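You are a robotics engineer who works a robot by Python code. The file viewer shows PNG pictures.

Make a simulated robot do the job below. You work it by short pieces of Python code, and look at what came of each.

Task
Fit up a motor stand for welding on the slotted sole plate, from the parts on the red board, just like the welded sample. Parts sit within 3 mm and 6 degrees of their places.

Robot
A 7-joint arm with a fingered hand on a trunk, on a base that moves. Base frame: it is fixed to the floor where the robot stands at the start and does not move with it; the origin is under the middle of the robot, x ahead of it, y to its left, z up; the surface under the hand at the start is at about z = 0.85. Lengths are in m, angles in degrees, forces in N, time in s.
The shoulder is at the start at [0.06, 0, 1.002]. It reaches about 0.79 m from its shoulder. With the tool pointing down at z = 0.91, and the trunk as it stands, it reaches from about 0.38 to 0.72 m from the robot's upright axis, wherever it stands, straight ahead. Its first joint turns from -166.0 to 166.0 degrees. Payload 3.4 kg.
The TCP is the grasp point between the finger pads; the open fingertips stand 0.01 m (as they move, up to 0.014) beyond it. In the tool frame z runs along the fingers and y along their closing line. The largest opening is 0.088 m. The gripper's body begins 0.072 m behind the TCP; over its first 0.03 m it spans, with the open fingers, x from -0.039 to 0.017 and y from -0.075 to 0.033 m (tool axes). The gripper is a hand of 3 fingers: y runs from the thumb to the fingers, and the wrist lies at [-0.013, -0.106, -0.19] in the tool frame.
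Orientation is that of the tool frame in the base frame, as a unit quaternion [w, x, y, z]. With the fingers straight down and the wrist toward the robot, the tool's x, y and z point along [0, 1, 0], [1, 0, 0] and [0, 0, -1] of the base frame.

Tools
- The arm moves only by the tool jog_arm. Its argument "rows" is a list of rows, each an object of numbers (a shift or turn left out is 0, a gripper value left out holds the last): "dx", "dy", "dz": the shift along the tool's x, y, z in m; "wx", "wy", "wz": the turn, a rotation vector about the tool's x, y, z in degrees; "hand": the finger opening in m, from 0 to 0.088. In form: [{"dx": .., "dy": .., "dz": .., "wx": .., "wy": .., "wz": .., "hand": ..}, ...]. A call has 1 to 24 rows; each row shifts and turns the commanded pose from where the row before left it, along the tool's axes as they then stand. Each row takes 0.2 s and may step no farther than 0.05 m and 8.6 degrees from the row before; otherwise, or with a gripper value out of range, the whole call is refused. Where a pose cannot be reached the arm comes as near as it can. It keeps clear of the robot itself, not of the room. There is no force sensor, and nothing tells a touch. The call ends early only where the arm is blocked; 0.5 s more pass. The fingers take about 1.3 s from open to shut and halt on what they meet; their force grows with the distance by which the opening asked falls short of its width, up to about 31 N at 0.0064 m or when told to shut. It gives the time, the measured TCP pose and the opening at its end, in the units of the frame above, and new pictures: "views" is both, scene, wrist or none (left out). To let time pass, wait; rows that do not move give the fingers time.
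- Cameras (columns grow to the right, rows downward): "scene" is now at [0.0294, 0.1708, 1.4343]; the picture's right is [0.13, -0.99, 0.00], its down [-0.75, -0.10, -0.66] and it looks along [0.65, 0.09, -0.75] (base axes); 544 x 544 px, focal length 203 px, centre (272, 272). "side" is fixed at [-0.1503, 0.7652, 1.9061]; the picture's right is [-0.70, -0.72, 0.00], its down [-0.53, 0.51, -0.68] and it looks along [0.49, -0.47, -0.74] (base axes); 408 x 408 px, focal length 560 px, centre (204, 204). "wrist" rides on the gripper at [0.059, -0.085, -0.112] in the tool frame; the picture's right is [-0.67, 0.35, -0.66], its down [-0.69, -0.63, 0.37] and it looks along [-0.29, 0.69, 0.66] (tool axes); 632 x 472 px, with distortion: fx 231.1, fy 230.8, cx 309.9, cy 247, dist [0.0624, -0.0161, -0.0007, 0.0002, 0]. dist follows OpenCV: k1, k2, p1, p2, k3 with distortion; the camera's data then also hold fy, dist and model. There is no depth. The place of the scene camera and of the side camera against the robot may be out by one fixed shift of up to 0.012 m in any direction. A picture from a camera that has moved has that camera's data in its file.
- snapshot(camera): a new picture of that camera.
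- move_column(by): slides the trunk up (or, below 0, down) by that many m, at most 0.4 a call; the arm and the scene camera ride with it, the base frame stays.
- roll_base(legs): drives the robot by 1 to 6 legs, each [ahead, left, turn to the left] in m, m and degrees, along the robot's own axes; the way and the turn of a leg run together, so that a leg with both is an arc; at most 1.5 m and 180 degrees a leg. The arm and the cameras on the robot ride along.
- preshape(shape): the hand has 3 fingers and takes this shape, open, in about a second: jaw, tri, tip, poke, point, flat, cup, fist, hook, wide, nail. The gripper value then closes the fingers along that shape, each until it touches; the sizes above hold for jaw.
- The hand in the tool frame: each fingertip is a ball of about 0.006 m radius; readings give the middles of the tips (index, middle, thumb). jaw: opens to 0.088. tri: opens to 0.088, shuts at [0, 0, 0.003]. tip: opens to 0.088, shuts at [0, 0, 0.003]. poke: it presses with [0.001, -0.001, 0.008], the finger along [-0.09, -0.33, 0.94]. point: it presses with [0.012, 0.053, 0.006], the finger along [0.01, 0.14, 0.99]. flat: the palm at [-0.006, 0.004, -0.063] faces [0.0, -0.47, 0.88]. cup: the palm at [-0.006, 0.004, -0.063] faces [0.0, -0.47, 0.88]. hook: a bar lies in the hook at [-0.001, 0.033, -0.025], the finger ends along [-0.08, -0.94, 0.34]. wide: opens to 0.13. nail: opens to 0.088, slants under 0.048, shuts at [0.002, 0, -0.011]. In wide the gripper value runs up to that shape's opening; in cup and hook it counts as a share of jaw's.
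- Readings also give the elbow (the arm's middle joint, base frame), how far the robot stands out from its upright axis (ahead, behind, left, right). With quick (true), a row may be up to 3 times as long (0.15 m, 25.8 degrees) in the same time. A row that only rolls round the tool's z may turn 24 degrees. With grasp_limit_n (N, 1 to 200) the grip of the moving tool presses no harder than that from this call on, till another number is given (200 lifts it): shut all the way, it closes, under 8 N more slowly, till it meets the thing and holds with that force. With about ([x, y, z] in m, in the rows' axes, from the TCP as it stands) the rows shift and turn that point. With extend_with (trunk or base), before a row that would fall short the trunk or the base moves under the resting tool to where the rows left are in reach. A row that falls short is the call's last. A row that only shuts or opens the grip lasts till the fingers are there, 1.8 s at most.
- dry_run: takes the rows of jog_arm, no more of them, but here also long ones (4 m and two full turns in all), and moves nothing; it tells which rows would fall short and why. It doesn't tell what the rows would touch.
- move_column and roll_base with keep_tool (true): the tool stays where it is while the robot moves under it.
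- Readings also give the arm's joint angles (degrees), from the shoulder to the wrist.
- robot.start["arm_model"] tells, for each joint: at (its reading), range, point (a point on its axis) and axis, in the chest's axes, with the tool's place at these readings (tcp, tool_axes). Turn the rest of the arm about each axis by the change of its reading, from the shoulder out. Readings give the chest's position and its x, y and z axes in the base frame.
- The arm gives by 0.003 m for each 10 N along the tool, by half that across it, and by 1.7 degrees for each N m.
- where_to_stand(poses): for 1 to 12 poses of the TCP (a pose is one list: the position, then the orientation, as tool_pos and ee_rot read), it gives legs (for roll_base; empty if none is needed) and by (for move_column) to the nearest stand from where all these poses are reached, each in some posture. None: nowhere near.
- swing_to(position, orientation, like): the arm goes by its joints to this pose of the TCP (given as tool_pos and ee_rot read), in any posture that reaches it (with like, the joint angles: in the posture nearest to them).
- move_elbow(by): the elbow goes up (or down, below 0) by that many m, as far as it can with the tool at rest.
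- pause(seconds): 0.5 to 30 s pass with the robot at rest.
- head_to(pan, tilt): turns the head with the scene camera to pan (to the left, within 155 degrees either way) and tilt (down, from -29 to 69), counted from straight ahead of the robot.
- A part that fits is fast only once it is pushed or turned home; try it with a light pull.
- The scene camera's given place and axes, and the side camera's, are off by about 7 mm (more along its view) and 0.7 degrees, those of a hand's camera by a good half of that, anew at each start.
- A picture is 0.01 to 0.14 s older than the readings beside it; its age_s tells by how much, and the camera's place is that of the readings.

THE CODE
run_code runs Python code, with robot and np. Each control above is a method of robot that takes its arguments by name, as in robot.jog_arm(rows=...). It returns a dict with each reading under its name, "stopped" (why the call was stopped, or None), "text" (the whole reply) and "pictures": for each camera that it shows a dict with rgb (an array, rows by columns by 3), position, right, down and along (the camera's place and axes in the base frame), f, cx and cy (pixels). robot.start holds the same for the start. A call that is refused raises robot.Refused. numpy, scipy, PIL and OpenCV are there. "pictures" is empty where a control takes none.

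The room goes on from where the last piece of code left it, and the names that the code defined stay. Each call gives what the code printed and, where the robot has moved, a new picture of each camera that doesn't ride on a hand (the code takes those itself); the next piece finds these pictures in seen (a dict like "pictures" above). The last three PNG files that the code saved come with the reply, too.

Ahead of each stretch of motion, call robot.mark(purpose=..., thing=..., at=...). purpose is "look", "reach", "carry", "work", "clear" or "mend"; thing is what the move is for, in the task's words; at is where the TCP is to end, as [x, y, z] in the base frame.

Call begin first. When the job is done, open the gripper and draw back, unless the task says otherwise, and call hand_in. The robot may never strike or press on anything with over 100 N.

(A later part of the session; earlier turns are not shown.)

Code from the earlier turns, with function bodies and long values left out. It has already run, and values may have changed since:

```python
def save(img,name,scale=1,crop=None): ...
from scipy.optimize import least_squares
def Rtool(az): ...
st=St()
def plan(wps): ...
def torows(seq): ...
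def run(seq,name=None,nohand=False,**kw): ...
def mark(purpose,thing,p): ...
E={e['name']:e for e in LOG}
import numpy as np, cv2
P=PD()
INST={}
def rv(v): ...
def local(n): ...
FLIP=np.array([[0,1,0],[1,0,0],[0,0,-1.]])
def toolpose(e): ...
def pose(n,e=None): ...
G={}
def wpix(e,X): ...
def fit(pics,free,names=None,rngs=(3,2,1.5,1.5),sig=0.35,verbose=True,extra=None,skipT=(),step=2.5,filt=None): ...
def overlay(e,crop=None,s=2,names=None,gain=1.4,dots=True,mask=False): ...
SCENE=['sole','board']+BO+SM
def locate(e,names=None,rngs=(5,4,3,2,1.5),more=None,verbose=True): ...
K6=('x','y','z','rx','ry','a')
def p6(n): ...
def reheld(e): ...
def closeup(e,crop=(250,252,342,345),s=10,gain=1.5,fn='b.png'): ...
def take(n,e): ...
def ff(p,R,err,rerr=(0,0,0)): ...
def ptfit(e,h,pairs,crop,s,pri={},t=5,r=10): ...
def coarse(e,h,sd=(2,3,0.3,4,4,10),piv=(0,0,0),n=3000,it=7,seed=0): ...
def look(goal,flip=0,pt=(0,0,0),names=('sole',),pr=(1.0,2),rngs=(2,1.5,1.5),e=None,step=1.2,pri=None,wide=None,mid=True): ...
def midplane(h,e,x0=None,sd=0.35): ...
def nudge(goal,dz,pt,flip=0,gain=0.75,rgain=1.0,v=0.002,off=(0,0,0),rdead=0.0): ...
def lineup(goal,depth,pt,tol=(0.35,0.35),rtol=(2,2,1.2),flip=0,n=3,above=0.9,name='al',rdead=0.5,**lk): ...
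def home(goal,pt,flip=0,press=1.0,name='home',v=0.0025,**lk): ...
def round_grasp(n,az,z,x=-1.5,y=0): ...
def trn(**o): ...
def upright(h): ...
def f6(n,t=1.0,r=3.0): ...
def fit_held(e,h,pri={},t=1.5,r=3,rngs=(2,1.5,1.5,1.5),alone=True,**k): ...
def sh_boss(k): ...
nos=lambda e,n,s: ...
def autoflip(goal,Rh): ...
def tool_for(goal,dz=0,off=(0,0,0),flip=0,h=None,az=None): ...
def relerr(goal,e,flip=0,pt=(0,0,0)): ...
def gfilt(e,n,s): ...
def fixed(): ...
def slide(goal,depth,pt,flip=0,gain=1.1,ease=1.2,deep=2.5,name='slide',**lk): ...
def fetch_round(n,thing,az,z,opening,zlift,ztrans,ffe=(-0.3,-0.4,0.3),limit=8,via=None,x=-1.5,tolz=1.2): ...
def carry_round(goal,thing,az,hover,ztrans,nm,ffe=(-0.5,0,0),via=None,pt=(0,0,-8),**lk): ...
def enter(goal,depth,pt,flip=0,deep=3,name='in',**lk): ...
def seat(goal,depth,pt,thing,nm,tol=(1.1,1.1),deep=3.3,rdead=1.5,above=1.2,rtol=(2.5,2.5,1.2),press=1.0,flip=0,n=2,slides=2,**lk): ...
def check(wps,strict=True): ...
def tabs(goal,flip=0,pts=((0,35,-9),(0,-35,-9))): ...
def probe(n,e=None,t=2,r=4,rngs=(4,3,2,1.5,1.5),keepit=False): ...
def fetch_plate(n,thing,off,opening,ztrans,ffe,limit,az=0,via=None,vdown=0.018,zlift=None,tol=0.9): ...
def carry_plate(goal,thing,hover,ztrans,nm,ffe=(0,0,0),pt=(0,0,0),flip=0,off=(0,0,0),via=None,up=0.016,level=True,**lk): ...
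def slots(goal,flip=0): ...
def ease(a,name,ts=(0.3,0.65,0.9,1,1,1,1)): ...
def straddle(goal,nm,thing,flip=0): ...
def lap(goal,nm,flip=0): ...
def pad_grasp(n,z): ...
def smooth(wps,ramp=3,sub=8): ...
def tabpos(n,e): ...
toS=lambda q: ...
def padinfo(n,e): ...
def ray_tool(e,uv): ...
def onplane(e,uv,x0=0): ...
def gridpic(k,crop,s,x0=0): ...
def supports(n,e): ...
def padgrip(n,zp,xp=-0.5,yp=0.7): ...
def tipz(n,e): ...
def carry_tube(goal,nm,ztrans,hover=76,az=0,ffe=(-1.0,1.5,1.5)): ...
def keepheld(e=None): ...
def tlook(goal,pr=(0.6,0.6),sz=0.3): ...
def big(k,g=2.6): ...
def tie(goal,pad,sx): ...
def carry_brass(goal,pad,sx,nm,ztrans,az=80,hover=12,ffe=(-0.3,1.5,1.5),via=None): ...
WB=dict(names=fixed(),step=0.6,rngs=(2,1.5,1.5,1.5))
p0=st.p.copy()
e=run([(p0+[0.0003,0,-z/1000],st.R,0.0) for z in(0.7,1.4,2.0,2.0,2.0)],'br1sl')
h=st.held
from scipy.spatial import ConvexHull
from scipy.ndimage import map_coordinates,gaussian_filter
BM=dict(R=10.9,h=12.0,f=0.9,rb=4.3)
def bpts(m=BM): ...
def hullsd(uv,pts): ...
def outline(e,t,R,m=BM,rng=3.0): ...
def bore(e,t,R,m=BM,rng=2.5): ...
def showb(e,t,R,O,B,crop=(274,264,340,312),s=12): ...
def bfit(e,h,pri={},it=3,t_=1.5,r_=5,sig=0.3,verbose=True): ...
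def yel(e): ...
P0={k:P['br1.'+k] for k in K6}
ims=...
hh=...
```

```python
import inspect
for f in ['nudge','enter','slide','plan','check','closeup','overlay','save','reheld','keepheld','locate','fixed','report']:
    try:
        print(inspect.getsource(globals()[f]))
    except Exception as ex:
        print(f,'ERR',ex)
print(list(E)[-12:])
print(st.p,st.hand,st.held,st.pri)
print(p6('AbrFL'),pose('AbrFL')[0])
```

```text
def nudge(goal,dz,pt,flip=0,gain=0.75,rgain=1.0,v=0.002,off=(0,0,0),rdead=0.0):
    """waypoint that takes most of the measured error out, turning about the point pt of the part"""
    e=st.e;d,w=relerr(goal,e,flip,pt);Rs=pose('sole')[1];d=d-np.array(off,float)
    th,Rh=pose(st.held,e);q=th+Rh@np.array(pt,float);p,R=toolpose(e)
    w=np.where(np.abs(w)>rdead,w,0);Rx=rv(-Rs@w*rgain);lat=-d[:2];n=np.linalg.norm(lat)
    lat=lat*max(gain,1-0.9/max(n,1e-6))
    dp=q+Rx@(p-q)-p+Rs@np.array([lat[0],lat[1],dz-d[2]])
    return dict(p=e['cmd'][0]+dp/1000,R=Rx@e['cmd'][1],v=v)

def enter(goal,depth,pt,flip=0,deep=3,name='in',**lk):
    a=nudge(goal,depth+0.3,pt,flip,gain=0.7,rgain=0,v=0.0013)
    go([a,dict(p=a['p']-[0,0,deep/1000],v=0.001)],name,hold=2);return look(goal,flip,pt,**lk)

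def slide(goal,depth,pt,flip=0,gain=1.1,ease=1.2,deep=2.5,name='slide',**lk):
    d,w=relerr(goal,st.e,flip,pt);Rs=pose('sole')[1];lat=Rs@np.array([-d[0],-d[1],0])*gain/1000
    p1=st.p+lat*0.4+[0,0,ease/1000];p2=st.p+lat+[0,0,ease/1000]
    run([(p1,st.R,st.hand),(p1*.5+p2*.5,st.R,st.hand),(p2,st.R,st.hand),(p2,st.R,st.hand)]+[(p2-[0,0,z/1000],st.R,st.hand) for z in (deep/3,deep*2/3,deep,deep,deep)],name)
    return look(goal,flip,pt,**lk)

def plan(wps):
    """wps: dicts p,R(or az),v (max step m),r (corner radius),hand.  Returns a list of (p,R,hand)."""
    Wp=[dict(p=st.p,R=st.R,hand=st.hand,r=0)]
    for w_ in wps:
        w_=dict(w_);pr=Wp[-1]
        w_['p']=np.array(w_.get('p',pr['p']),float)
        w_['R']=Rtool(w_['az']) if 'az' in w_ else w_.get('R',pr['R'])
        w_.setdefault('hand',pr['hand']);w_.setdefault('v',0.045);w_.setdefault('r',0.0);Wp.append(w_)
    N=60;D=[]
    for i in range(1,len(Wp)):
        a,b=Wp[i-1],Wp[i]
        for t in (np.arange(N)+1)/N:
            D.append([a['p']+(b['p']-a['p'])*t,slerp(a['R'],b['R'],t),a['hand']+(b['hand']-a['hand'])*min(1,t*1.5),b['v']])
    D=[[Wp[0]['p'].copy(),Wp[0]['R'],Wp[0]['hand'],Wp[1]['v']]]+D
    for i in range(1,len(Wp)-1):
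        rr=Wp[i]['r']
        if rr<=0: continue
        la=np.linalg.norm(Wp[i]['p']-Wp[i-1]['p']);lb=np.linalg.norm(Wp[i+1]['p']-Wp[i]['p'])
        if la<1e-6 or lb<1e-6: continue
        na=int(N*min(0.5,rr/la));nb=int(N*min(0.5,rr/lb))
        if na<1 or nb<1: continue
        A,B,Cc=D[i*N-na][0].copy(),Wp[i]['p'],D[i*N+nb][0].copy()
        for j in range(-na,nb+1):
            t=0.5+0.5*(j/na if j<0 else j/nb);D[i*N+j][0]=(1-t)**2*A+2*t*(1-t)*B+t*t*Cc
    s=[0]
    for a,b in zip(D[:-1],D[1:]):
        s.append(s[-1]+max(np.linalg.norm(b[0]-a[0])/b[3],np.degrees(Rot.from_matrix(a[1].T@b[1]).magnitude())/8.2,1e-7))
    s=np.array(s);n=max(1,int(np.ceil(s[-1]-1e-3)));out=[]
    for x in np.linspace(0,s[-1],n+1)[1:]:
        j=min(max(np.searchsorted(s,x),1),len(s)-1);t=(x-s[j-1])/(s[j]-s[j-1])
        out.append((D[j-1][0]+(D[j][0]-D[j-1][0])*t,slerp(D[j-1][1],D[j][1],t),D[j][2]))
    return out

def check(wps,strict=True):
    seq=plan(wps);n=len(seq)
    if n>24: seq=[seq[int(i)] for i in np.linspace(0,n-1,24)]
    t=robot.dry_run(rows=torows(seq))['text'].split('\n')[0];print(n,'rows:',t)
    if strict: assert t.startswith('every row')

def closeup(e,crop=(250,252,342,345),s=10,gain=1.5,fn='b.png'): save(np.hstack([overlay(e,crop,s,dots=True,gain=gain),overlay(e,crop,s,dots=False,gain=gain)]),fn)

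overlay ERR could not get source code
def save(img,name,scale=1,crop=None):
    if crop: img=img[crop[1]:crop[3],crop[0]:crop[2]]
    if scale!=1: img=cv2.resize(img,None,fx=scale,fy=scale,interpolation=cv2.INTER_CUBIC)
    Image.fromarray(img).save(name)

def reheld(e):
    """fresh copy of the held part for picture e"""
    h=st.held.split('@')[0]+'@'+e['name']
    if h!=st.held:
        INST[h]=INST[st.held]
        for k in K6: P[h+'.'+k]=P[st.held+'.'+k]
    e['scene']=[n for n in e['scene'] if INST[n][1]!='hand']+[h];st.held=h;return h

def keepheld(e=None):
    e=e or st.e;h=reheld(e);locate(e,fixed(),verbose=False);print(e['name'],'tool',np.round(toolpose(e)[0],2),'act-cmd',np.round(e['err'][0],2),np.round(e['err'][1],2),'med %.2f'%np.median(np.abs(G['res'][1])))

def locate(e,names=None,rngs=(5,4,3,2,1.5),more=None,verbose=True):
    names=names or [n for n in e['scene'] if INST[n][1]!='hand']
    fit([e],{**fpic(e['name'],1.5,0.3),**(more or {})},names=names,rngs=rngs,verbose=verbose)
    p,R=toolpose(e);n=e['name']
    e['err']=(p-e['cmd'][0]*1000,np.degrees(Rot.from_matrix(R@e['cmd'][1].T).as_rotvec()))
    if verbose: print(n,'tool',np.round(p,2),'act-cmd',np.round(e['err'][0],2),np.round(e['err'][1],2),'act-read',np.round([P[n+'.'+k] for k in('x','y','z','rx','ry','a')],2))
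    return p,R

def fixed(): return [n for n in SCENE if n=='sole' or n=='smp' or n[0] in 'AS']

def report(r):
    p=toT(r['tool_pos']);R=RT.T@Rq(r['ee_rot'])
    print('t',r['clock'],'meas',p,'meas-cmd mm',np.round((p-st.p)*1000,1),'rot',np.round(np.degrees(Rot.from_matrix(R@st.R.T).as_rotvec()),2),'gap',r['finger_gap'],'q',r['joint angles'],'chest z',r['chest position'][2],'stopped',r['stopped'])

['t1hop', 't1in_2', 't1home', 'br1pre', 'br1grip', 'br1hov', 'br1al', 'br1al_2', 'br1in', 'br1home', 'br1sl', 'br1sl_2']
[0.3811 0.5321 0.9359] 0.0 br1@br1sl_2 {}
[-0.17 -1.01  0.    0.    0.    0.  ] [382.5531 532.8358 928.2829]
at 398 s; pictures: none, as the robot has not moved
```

```python
from PIL import Image
ks=[k for k in E if k.startswith('br1')]
print(ks)
for k in ks:
    e=E[k]; print(k,np.round(e['err'][0],2) if 'err' in e else None, np.round(e['cmd'][0]*1000,2), np.round(toolpose(e)[0],2))
ims=[]
for k in ks[-4:]:
    im=np.clip(E[k]['img'],0,255).astype(np.uint8)[235:355,235:355]
    ims.append(np.array(Image.fromarray(im).resize((600,600),Image.BICUBIC)))
Image.fromarray(np.vstack([np.hstack(ims[:2]),np.hstack(ims[2:])])).save('cu.png')
Image.fromarray(np.clip(st.e['img'],0,255).astype(np.uint8)).resize((1264,944),Image.BICUBIC).save('full.png')
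```

```text
['br1pre', 'br1grip', 'br1hov', 'br1al', 'br1al_2', 'br1in', 'br1home', 'br1sl', 'br1sl_2']
br1pre [-2.56 -0.13  2.72] [295.78 256.82 875.09] [293.22 256.7  877.81]
br1grip [-2.44 -0.35  3.27] [297.61 257.89 874.25] [295.17 257.54 877.52]
br1hov [-0.67  2.71  1.03] [380.84 531.66 949.99] [380.17 534.37 951.02]
br1al [-0.15  2.1   1.49] [380.34 530.47 946.57] [380.19 532.57 948.05]
br1al_2 [0.35 2.11 1.49] [379.57 530.72 945.99] [379.92 532.83 947.48]
br1in [-0.57  2.    2.9 ] [379.35 530.69 942.17] [378.78 532.69 945.07]
br1home [-0.76  1.81  6.02] [379.51 530.52 935.54] [378.75 532.33 941.56]
br1sl [-1.34  2.15  2.69] [380.81 532.12 937.94] [379.46 534.26 940.63]
br1sl_2 [-1.97  2.39  3.29] [381.11 532.12 935.94] [379.14 534.51 939.23]
at 398 s; pictures: cu.png, full.png
```

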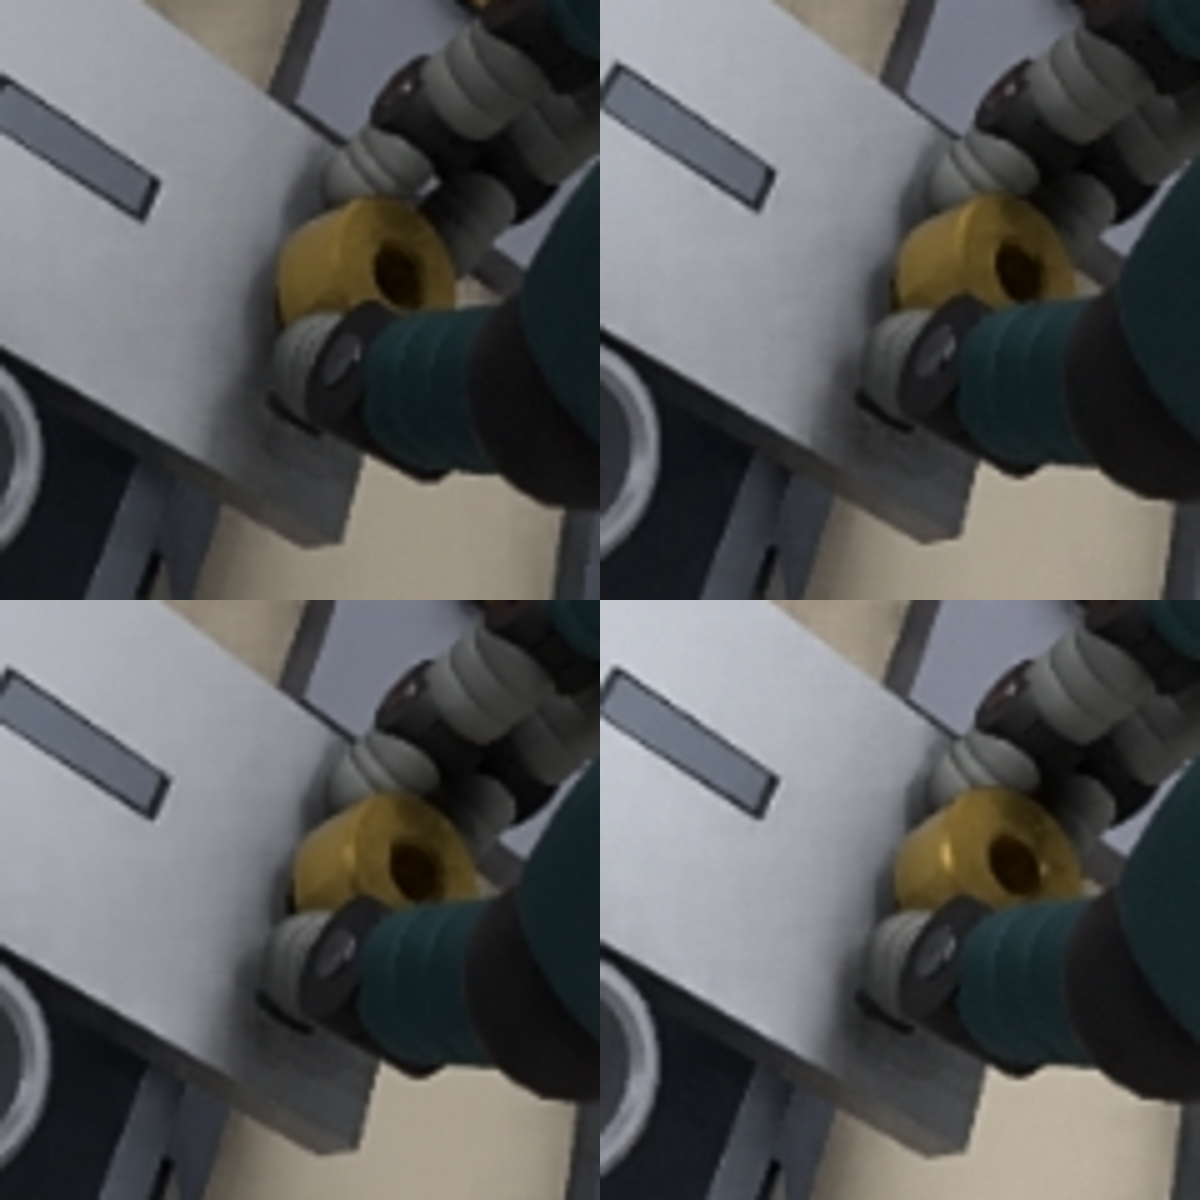

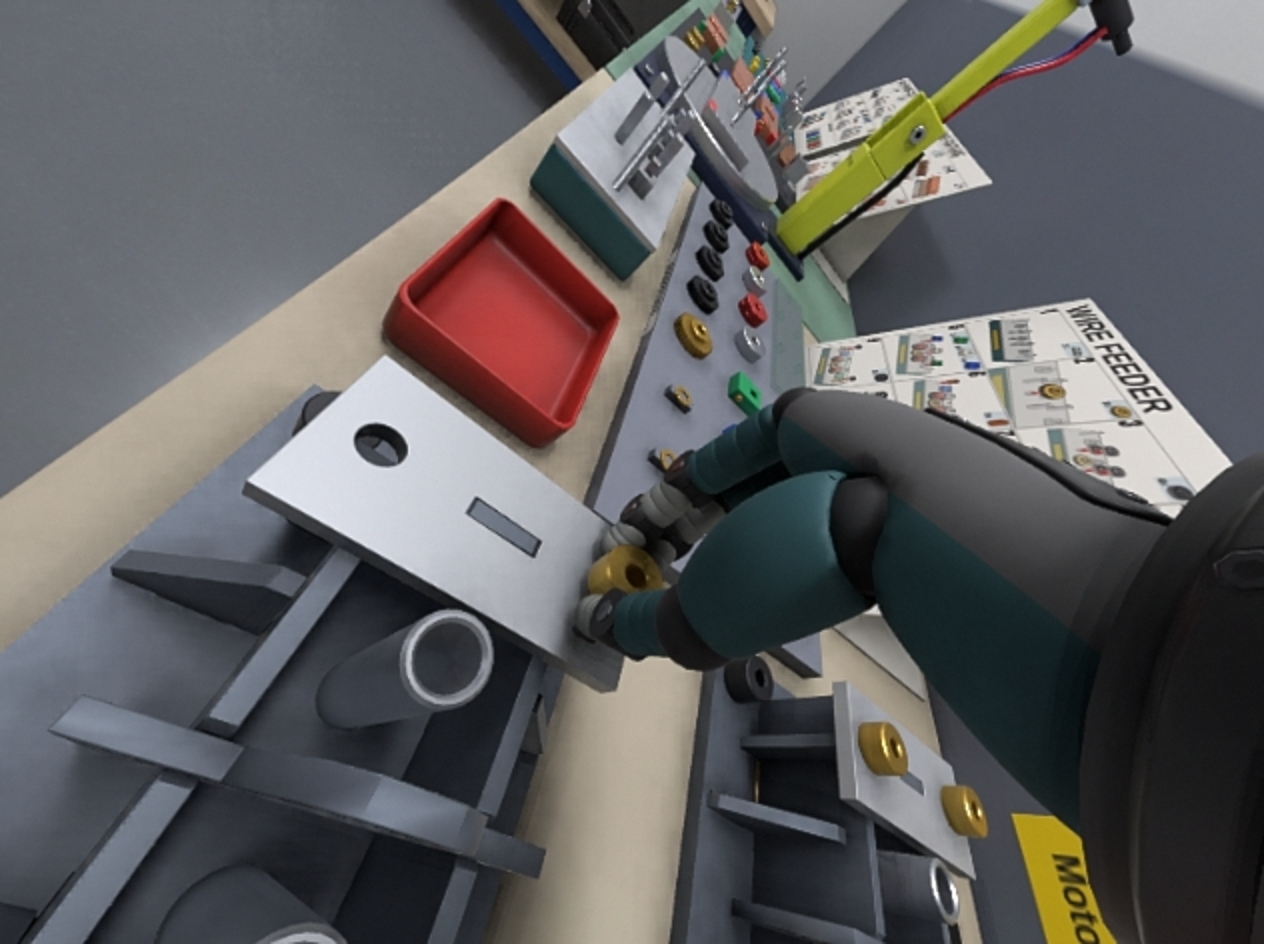

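```python
print(BM, {k:round(v,2) for k,v in P.items() if k.startswith('p.') or k.startswith('br.') or k.startswith('b.')})
e=st.e;h=st.held
print(p6(h))
im=bfit(e,h)
print(relerr('AbrFL',e,0,(0,0,-7)),relerr('AbrFL',e,0,(0,0,0)))
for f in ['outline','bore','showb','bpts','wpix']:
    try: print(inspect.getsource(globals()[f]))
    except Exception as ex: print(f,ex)
save(im,'b.png')
print(e['tips'])
```

```text
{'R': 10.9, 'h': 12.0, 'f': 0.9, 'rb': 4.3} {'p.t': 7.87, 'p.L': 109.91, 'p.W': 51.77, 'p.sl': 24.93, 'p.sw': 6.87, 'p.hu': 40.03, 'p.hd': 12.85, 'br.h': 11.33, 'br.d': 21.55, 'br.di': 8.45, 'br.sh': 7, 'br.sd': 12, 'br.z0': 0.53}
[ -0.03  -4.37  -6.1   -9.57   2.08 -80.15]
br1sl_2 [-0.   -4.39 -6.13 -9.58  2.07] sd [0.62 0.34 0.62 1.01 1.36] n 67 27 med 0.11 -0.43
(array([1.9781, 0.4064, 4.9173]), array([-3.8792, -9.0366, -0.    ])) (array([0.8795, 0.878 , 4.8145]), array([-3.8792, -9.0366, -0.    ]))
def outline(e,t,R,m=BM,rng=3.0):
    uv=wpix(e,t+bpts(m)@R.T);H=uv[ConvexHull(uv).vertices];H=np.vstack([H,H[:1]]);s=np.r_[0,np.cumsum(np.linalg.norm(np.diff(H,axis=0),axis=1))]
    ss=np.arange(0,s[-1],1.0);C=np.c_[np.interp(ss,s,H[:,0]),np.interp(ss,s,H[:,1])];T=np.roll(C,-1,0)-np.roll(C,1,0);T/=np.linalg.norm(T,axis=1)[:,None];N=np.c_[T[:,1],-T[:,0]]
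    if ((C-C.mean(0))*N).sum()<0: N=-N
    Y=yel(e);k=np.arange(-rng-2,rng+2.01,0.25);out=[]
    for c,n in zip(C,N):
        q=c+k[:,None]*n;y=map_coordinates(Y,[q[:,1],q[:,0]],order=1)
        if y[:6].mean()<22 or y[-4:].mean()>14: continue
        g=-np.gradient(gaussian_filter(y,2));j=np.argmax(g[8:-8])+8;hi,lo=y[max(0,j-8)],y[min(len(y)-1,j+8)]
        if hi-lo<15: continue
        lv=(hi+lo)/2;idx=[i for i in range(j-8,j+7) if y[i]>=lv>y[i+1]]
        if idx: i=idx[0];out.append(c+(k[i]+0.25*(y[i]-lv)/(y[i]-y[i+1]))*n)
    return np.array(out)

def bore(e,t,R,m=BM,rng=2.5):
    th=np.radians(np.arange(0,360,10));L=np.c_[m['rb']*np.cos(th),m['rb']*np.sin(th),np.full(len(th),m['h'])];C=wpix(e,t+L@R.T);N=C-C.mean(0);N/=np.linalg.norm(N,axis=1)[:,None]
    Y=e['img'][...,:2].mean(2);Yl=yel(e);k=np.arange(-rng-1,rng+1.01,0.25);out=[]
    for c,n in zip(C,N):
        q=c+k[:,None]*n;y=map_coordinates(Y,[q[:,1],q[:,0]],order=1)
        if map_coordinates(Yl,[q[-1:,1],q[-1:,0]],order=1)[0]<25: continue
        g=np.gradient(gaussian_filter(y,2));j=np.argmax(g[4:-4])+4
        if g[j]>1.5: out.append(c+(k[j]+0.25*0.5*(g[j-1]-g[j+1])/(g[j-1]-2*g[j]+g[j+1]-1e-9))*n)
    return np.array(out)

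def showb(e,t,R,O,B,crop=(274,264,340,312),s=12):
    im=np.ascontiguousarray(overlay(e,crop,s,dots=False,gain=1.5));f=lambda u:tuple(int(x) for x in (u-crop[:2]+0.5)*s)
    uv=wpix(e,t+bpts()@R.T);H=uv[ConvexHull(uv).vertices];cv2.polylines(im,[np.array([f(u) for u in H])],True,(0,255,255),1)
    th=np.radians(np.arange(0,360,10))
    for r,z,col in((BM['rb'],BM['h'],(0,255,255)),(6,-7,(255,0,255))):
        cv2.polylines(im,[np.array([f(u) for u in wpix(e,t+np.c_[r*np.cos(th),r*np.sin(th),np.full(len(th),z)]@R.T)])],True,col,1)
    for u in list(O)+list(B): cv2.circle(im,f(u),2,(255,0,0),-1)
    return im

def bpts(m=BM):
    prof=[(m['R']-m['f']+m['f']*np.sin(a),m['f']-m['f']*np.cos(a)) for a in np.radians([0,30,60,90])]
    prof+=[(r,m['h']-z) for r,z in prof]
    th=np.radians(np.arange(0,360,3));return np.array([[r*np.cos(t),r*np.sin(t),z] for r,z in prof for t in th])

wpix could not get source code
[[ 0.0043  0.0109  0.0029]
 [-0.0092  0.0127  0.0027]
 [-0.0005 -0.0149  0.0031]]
at 398 s; pictures: b.png
```

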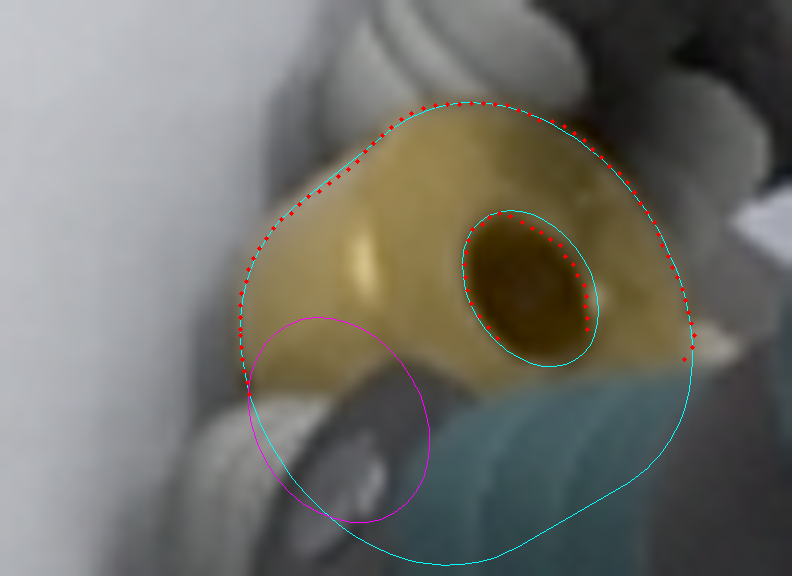

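```python
mark('work','brass boss',np.array([0.378,0.5345,0.9385]))
p0=st.p.copy();R0=st.R.copy()
offs=[(-0.4,0,1.2),(-1.2,-0.1,1.7),(-2.0,-0.2,1.7),(-2.4,-0.2,1.5),(-2.4,-0.2,1.2),(-2.4,-0.2,0.6),(-2.3,-0.2,0.1),(-2.3,-0.2,0),(-2.3,-0.2,0),(-2.3,-0.2,0)]
seq=[(p0+np.array(o)/1000,R0,st.hand) for o in offs]
print(robot.dry_run(rows=torows(seq))['text'].split('\n')[0])
e=run(seq,'br1bk')
keepheld()
im=bfit(e,st.held)
print(relerr('AbrFL',e,0,(0,0,-7)),relerr('AbrFL',e,0,(0,0,0)))
save(im,'b.png')
ims=[]
for k in ['br1sl_2','br1bk']:
    im=np.clip(E[k]['img'],0,255).astype(np.uint8)[235:355,235:355]
    ims.append(np.array(Image.fromarray(im).resize((600,600),Image.BICUBIC)))
Image.fromarray(np.hstack(ims)).save('cu.png')
```

```text
every row is in reach
t 399.6 meas [0.379  0.5338 0.9372] meas-cmd mm [0.2 1.9 1.3] rot [-0.12  0.11 -0.07] gap 0.0109 q [-163.4, -34.8, -112.8, 98.7, -12.9, 36.8, -34.1] chest z 1.0022 stopped None
br1bk tool [379.42 533.91 938.33] act-cmd [0.61 1.99 2.39] [-0.34  0.12 -0.15] med 0.25
br1bk [ 0.45 -4.42 -7.25 -1.92  2.87] sd [0.65 0.38 0.66 1.02 1.27] n 67 25 med 0.08 0.17
(array([1.4337, 0.2913, 2.8028]), array([-3.477 , -1.3214,  0.    ])) (array([1.2724, 0.7158, 2.7881]), array([-3.477 , -1.3214,  0.    ]))
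at 400 s; pictures: scene, side, b.png, cu.png
```

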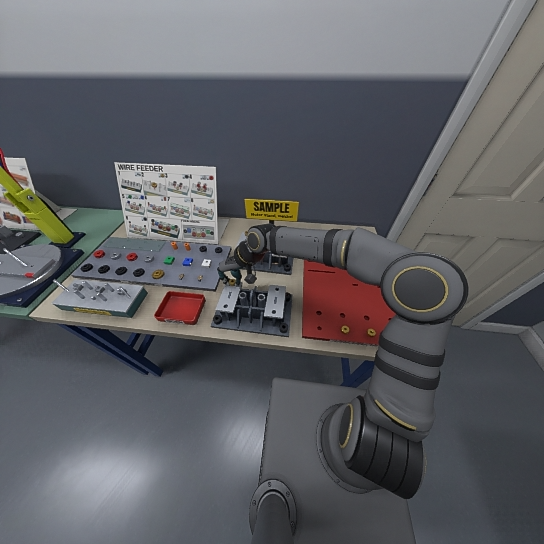

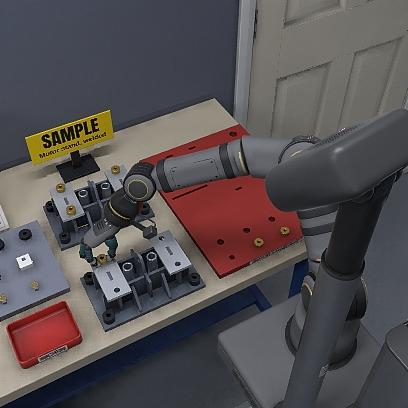

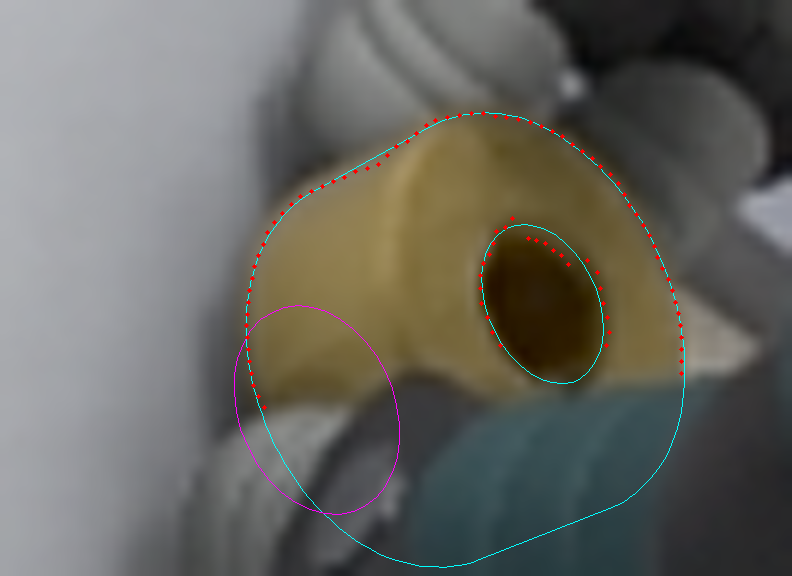

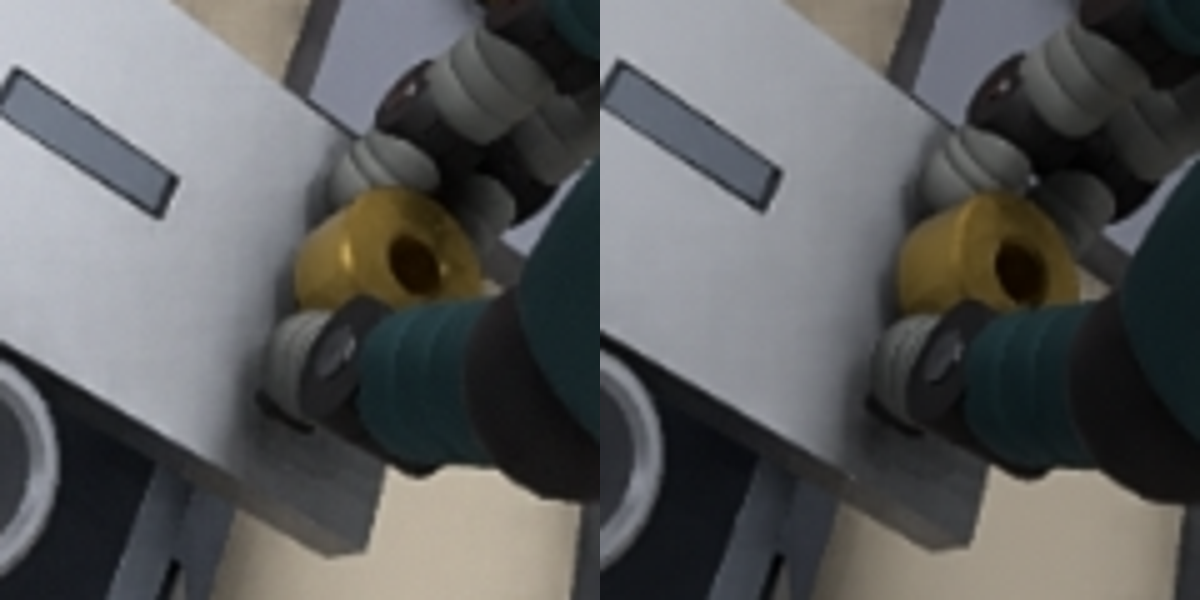

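```python
mark('clear','brass boss',np.array([0.379,0.534,0.941]))
p0=st.p.copy()
SCENE.append('AbrFL');st.held=None
seq=[(p0+[0.0003,0,0.001],st.R,0.0),(p0+[0.0004,0,0.0015],st.R,0.034),(p0+[0.0004,0,0.0015],st.R,0.034),(p0+[0.0004,0,0.0015],st.R,0.034)]
e=run(seq[1:],'br1rel')
locate(e,[n for n in fixed() if n!='AbrFL'])
old=p6('AbrFL').copy()
im=bfit(e,'AbrFL');print(p6('AbrFL')-old)
for k,v in zip(K6,old): P['AbrFL.'+k]=float(v)
save(im,'b.png')
closeup(e,(250,252,342,345),8,fn='cu.png')
```

```text
t 400.8 meas [0.3789 0.5336 0.9376] meas-cmd mm [-0.3  1.7  0.2] rot [-0.    0.11 -0.07] gap 0.0294 q [-163.2, -34.7, -112.7, 98.8, -12.8, 36.8, -34.1] chest z 1.002 stopped None
fit n 1799 median |r| 0.254 inl 0.73 last step 0.006
br1rel tool [379.36 533.69 938.78] act-cmd [0.15 1.77 1.34] [-0.29  0.09 -0.16] act-read [-0.44 -0.27  0.64 -0.21  0.02 -0.05]
br1rel [ 1.68  0.34 -2.   -1.26 -1.92] sd [0.36 0.45 0.52 1.21 1.1 ] n 88 36 med 0.12 0.25
[ 1.85  1.35 -2.   -1.26 -1.92  0.  ]
at 401 s; pictures: scene, side, b.png, cu.png
```

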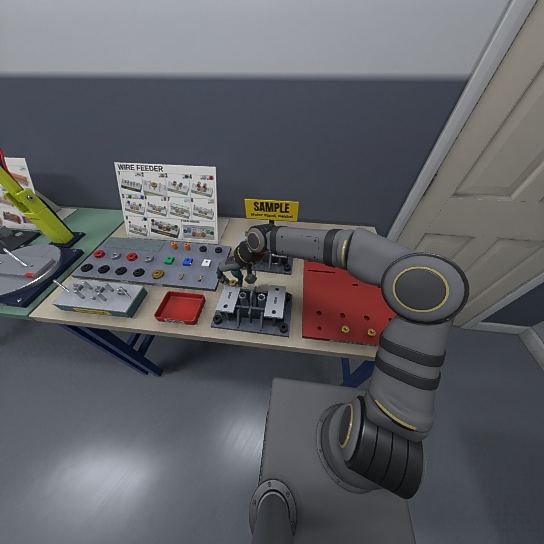

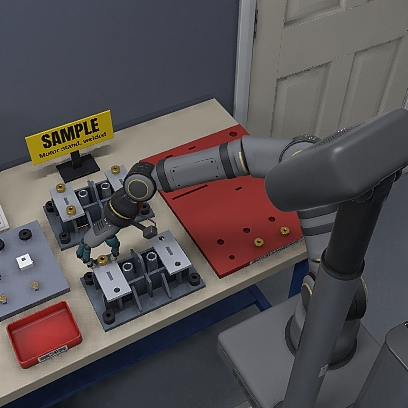

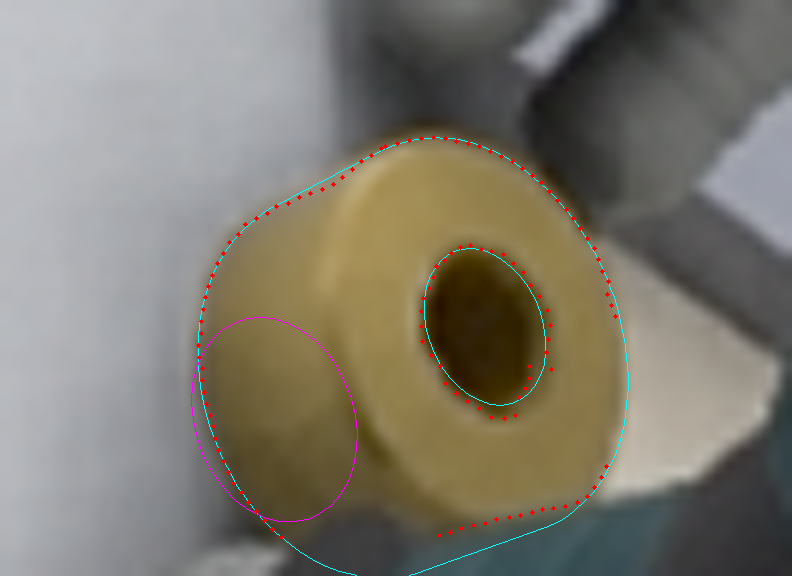

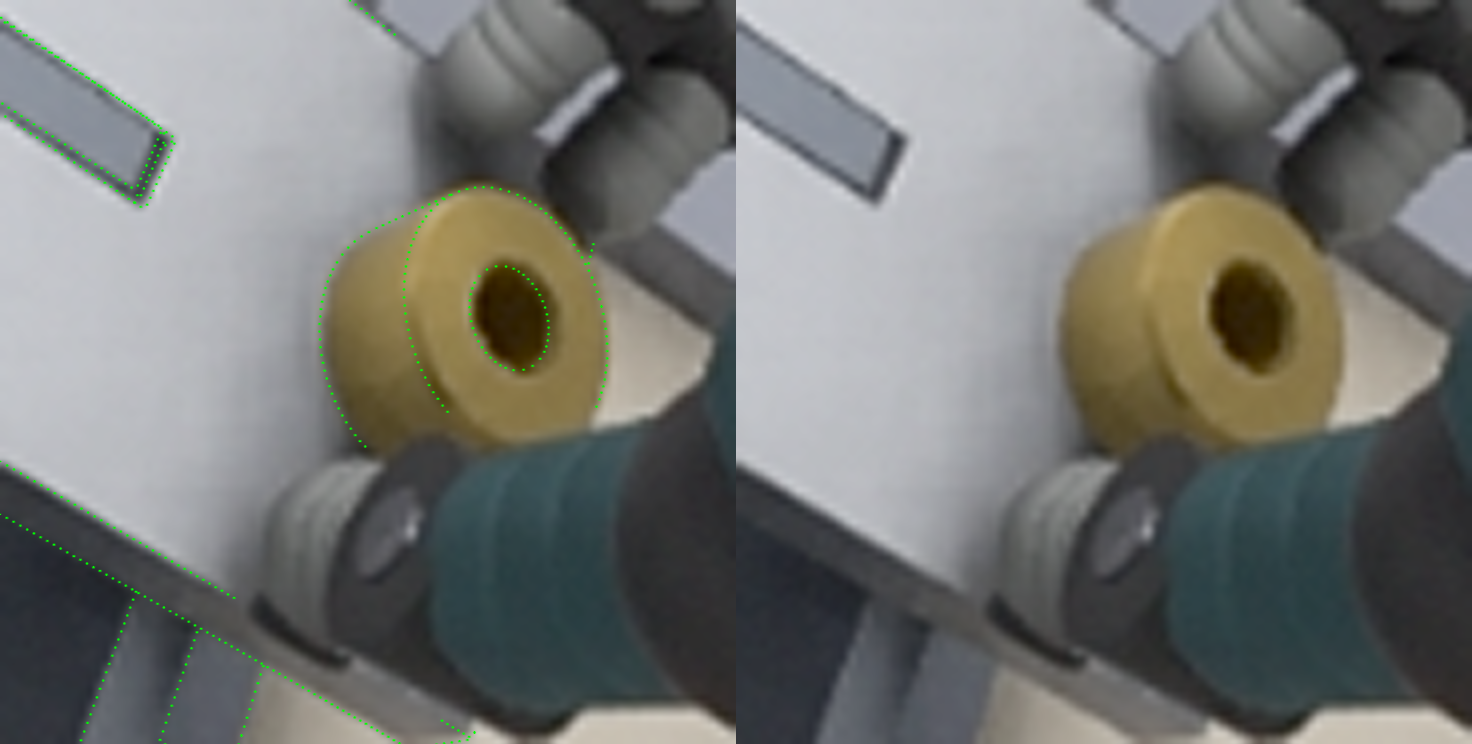

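```python
e=E['br1rel'];old=p6('AbrFL').copy()
im=bfit(e,'AbrFL',pri={'z':(0,0.02),'rx':(0,0.05),'ry':(0,0.05)});print(p6('AbrFL')-old)
for k,v in zip(K6,old): P['AbrFL.'+k]=float(v)
x=probe('AbrFL',e,t=1.0,r=0.1)
for k in ['br1grip','br1hov','br1al','br1al_2','br1in','br1home','br1sl','br1sl_2','br1bk']:
    e=E[k];hs=[n for n in e['scene'] if INST[n][1]=='hand'];
    print(k,hs,np.round(p6(hs[0]),2),np.round(pose(hs[0],e)[0],2),np.round(e['tips']*1000,1).tolist() if 'tips' in e else '')
print(pose('br1')[0],pose('AbrFL')[0])
```

```text
br1rel [ 0.3  -0.94 -0.   -0.   -0.  ] sd [0.08 0.09 0.02 0.05 0.05] n 88 36 med 0.31 0.34
[ 0.47  0.07 -0.   -0.   -0.    0.  ]
fit n 155 median |r| 0.201 inl 0.85 last step 0.031
AbrFL [-0.09 -0.16  0.39  0.   -0.06  0.  ] sd [0.17 0.2  0.27 0.1  0.1  0.  ]
br1grip ['br1@br1grip'] [  0.4   -2.72 -11.85  -0.89   0.18 -79.86] [297.91 257.41 865.67] [[5.5, 13.3, 3.8], [-9.1, 12.4, 4.0], [0.6, -16.2, 3.3]]
br1hov ['br1@br1hov'] [ -0.02  -3.04 -11.    -4.28   1.35 -79.86] [383.13 533.76 940.01] [[5.1, 12.9, 4.0], [-9.2, 12.7, 2.7], [-0.2, -15.3, 2.3]]
br1al ['br1@br1al'] [  0.61  -3.13 -10.99  -1.93  -0.08 -79.86] [383.36 532.57 937.06] [[5.1, 12.9, 4.0], [-9.2, 12.7, 2.7], [-1.2, -13.3, 2.9]]
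br1al_2 ['br1@br1al_2'] [  0.37  -3.28 -11.41  -3.95   0.95 -79.86] [383.2  532.56 936.07] [[5.1, 12.9, 4.0], [-9.2, 12.7, 2.7], [0.7, -15.1, 2.7]]
br1in ['br1@br1in'] [  0.76  -3.83 -11.01  -1.96   2.02 -79.86] [382.68 532.72 934.06] [[5.1, 12.9, 4.0], [-9.2, 12.7, 2.7], [-1.1, -14.4, 3.2]]
br1home ['br1@br1home'] [ -0.03  -4.22  -7.29  -0.87   3.59 -79.9 ] [382.89 531.53 934.27] [[4.3, 10.9, 2.9], [-9.2, 12.7, 2.7], [-0.5, -14.9, 3.1]]
br1sl ['br1@br1sl'] [ -0.45  -4.23  -6.71  -5.48   2.4  -80.15] [383.54 533.04 933.91] [[4.3, 10.9, 2.9], [-9.2, 12.7, 2.7], [-0.5, -14.9, 3.1]]
br1sl_2 ['br1@br1sl_2'] [ -0.    -4.39  -6.13  -9.58   2.07 -80.15] [383.45 533.7  933.1 ] [[4.3, 10.9, 2.9], [-9.2, 12.7, 2.7], [-0.5, -14.9, 3.1]]
br1bk ['br1@br1bk'] [  0.45  -4.42  -7.25  -1.92   2.87 -80.15] [383.84 533.53 931.07] [[4.8, 10.6, 3.6], [-8.9, 14.2, 3.2], [-0.9, -14.3, 2.8]]
[297.1354 257.8557 866.0918] [382.5571 532.8348 928.2829]
at 401 s; pictures: none, as the robot has not moved
```

```python
print([n for n in INST if n.startswith('Abr') or n.startswith('br')][:20],SCENE)
def tiltR(s,th):
    "top leans toward -s by th degrees (the -s edge dips)"
    s=np.array([s[0],s[1],0.]);s/=np.linalg.norm(s);return rv(np.cross([0,0,1.],-s)*th)
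for goal in ['AbrNL','AbrFR','AbrNR']:
    t=pose(goal)[0];print(goal,np.round(t,1))
    for s in [(1,0),(1,1),(-1,0),(-1,-1),(0,1)]:
        R=tiltR(s,8)@Rtool(80);p=(t+[-3.5,1,18])/1000
        r=robot.dry_run(rows=torows([(np.array([st.p[0],st.p[1],0.985]),st.R,0.03),(np.array([p[0],p[1],0.985]),R,0.03),(p,R,0.03),(p-[0,0,0.008],Rtool(80),0.03)]))
        print(s,r['text'].split('\n')[0][:200])
print(r['text'])
```

```text
['br1', 'br2', 'br3', 'br4', 'AbrFL', 'AbrFR', 'AbrNL', 'AbrNR', 'br1@br1grip', 'br1@br1hov', 'br1@br1al', 'br1@br1al_2', 'br1@br1in', 'br1@br1home', 'br1@br1sl', 'br1@br1sl_2', 'br1@br1bk'] ['sole', 'board', 'br2', 'br3', 'br4', 'smp', 'SwF', 'SgFL', 'SbkFL', 'SbrFL', 'SgFR', 'SbkFR', 'SbrFR', 'SwN', 'SgNL', 'SbkNL', 'SbrNL', 'SgNR', 'SbkNR', 'SbrNR', 'SrL', 'SpL', 'StL', 'SrR', 'SpR', 'StR', 'Slug', 'AgFL', 'AgFR', 'AgNL', 'AgNR', 'AbkFL', 'AbkNL', 'AbkFR', 'AbkNR', 'AwF', 'AwN', 'Alug', 'ArL', 'ArR', 'ApR', 'ApL', 'AtR', 'AtL', 'AbrFL']
AbrNL [302.7 535.1 928.3]
(1, 0) every row is in reach
(1, 1) every row is in reach
(-1, 0) every row is in reach
(-1, -1) every row is in reach
(0, 1) every row is in reach
AbrFR [380.5 394.  928.3]
(1, 0) every row is in reach
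(1, 1) every row is in reach
(-1, 0) every row is in reach
(-1, -1) every row is in reach
(0, 1) every row is in reach
AbrNR [300.4 395.3 928.3]
(1, 0) every row is in reach
(1, 1) every row is in reach
(-1, 0) every row is in reach
(-1, -1) every row is in reach
(0, 1) every row is in reach
every row is in reach
fingertips at the last pose, as now bent (base frame): [[0.394, 0.331, 0.936], [0.407, 0.325, 0.936], [0.379, 0.287, 0.937]]
at 401 s; pictures: scene, side
```

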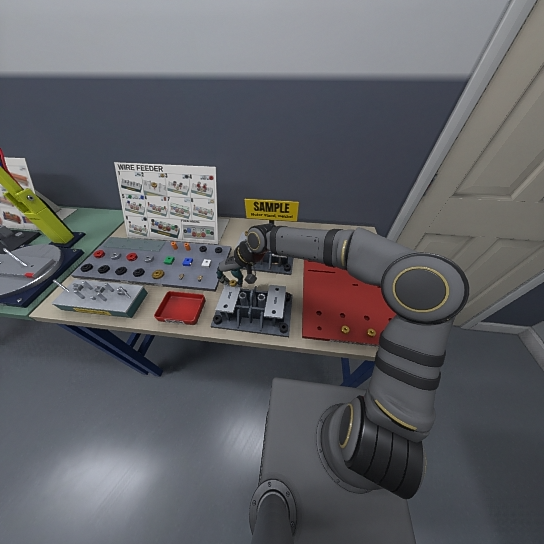

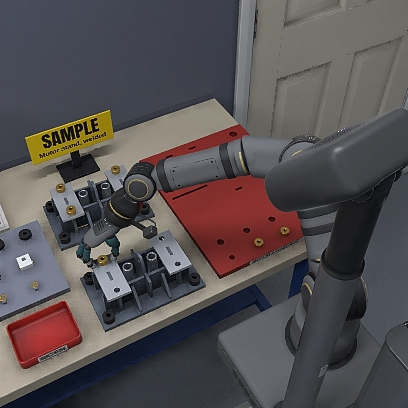

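```python
e=fetch_round('br2','brass boss',80,10.6,0.036,0.986,0.925,ffe=(-2.4,0.0,2.7),limit=8,via=[dict(p=[0.34,0.40,0.986],v=0.045,r=0.05)])
closeup(e,(250,252,342,345),8,fn='cu.png')
```

```text
13 rows: every row is in reach
t 404.9 meas [0.2959 0.186  0.8756] meas-cmd mm [-2.4  1.9  1.6] rot [ 0.    0.   -0.07] gap 0.037 q [-72.3, -55.6, -82.6, 135.7, -22.4, 54.0, -73.2] chest z 1.0006 stopped None
fit n 1391 median |r| 0.231 inl 0.81 last step 0.044
br2pre tool [296.27 186.29 876.59] act-cmd [-2.05  2.11  2.6 ] [-0.05  0.04 -0.12] act-read [-0.62 -0.6   0.59  0.02 -0.03  0.01]
to go [-0.23 -1.15  0.1 ]
t 407.1 meas [0.2986 0.187  0.8762] meas-cmd mm [0.4 3.6 2.1] rot [ 0.    0.   -0.07] gap 0.0161 q [-72.6, -55.6, -82.8, 135.5, -22.4, 54.0, -73.2] chest z 1.0006 stopped None
fit n 1335 median |r| 0.227 inl 0.81 last step 0.026
br2grip tool [296.65 186.74 876.73] act-cmd [-1.49  3.43  2.66] [-0.03  0.06 -0.13] act-read [-2.09 -0.11  0.93  0.03 -0.02 -0.03]
in hand [ -1.68  -1.19 -10.64  -0.05  -0.04 -79.9 ]
fit n 110 median |r| 0.183 inl 0.82 last step 0.029
br2@br2grip [ -2.34  -1.23 -10.41  -1.47  -0.47 -79.9 ] [0.22 0.13 0.22 0.42 0.51 0.  ]
[[ 0.0048  0.0118  0.0022]
 [-0.0087  0.0103  0.0027]
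 [ 0.0003 -0.0169  0.0029]]
at 407 s; pictures: scene, side, cu.png
```

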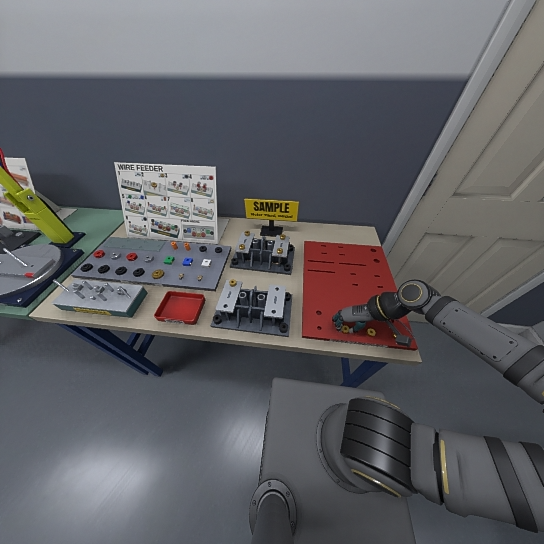

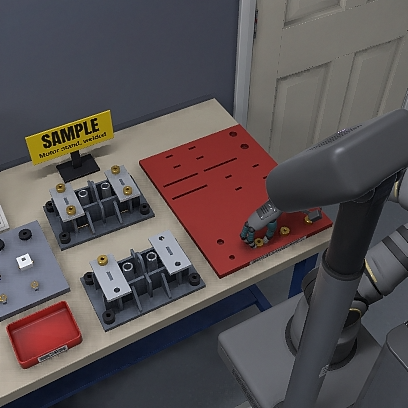

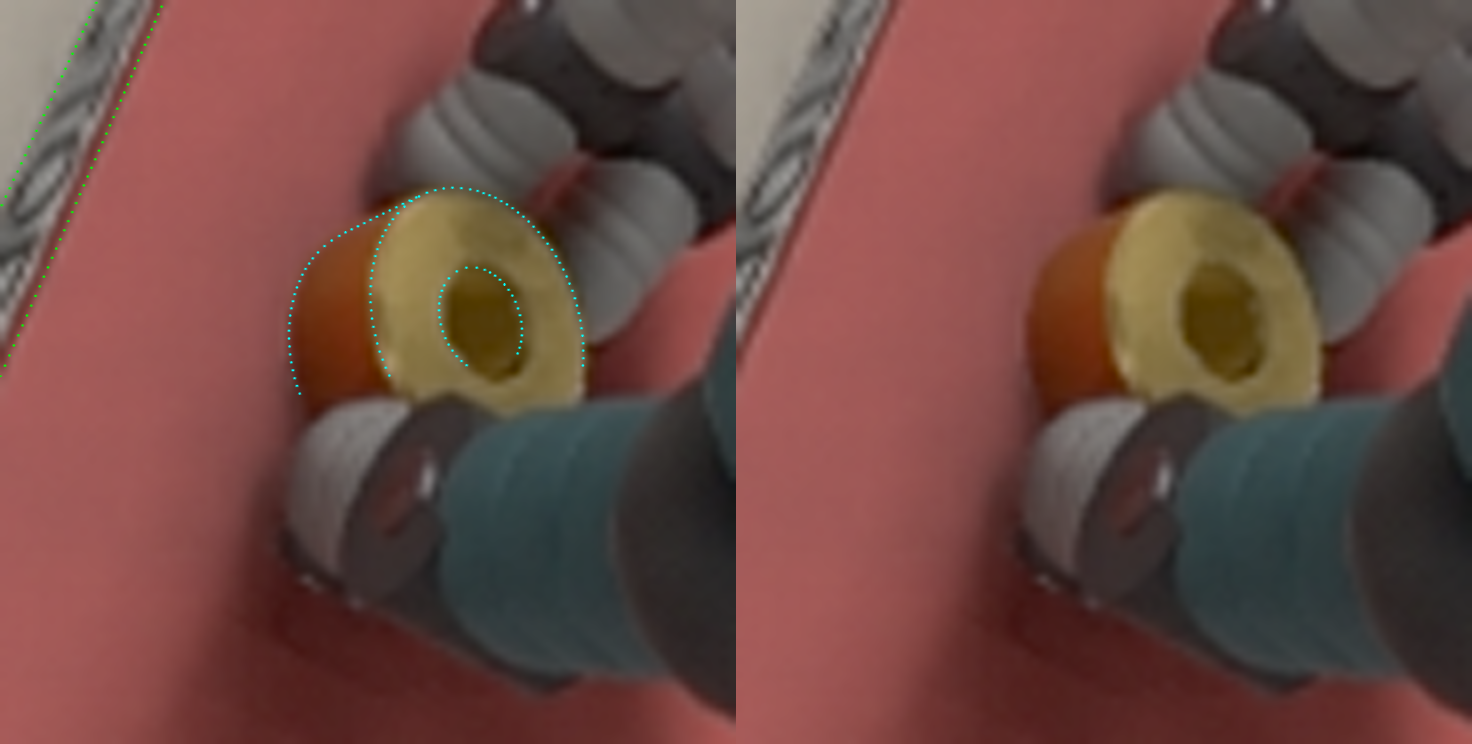

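```python
SD=np.array([0.8,0.6,0.]);TIP=np.array([0,0,-7.])
def tipnow(e=None):
    e=e or st.e;t,R=pose(st.held,e);return t+R@TIP,R
def tool_tip(q,Rt):
    "tool position that puts the spigot tip at q with the tool turned as Rt"
    tl,Rl=local(st.held);return q-Rt@FLIP.T@(tl+Rl@TIP)
def carry_lean(goal,pad,sx,nm,ztrans,az=80,hover=5,ffe=(-0.3,1.8,1.3),via=None,th=8,d0=1.3):
    tie(goal,pad,sx)
    Rt=tiltR(SD,th)@Rtool(az);q=pose(goal)[0]+SD*d0+[0,0,hover]
    c=ff(tool_tip(q,Rt),Rt,ffe)
    wp=[dict(p=st.p+[0,0,0.012],v=0.006),dict(p=[st.p[0],st.p[1],min(ztrans,0.94)],v=0.025,r=0.03)]+(via or [])+[dict(p=[c['p'][0],c['p'][1],ztrans],R=c['R'],v=0.04,r=0.015),dict(**c,v=0.012)]
    check(wp);mark('carry','brass boss',tool_for(goal,az=az)[0]/1000);seq=plan(wp);print(len(seq))
    e=run(seq+[seq[-1]]*max(1,min(5,24-len(seq))),nm+'hov')
    keepheld();fit([e],{pad+'.'+k:(P[pad+'.'+k],0.7) for k in 'xya'},names=[pad],rngs=(2,1.5,1.5),step=1.0);print(p6(pad));tie(goal,pad,sx)
    WB['names']=fixed();return look(goal,pt=(0,0,-7),**WB)
# sanity check of tool_tip against the present pose
p,R=toolpose(st.e);print(np.round(tool_tip(tipnow()[0],R)-p,3),WB.keys(),st.pri)
```

```text
[0. 0. 0.] dict_keys(['names', 'step', 'rngs']) {'z': (-10.490507975947521, 0.25)}
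at 407 s; pictures: none, as the robot has not moved
```

```python
d,w=carry_lean('AbrNL','ApL',-1,'br2',0.986,via=[dict(p=[0.298,0.37,0.986],v=0.04,r=0.04)])
e=st.e
closeup(e,(230,232,362,365),5,fn='cu.png')
old=p6(st.held).copy();im=bfit(e,st.held,pri={'z':(st.pri['z'][0],0.1)});print(relerr('AbrNL',e,0,(0,0,-7)));save(im,'b.png')
for k,v in zip(K6,old): P[st.held+'.'+k]=float(v)
print(e['tips'])
```

```text
tied AbrNL [-0.16  0.24  0.    0.    0.    0.  ] [0. 0. 0.]
16 rows: every row is in reach
16
t 411.5 meas [0.3026 0.5391 0.9512] meas-cmd mm [1.6 3.7 1.9] rot [-0.15 -0.05 -0.13] gap 0.0141 q [-142.4, -12.8, -93.5, 119.9, 18.7, 22.0, -52.6] chest z 1.0016 stopped None
br2hov tool [302.38 539.31 950.5 ] act-cmd [1.44 3.91 1.19] [-0.35 -0.02 -0.28] med 0.23
fit n 444 median |r| 0.132 inl 0.97 last step 0.002
[-0.31 -0.34  0.    0.    0.   -0.89]
tied AbrNL [-0.3   0.28  0.    0.    0.    0.  ] [0. 0. 0.]
br2hov tool [302.37 539.42 950.42] act-cmd [1.43 4.02 1.11] [-0.4  -0.04 -0.3 ] med 0.24
fit n 216 median |r| 0.187 inl 0.79 last step 0.017
in hand [ -2.2   -1.2  -10.31  -1.47  -0.41 -79.9 ] sd [0.19 0.12 0.2  0.35 0.43 0.  ]  | off [ 2.85  2.99 11.93] rot [ 4.63 -7.9  -0.  ]
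br2hov [ -2.29  -1.38 -10.5   -1.51   0.76] sd [0.16 0.13 0.1  0.95 1.13] n 74 27 med 0.15 -0.12
(array([ 3.0179,  2.7537, 11.7303]), array([ 3.466 , -7.7529,  0.    ]))
[[ 0.0061  0.0114  0.0028]
 [-0.0099  0.0104  0.0031]
 [ 0.0003 -0.0169  0.0029]]
at 412 s; pictures: scene, side, cu.png, b.png
```

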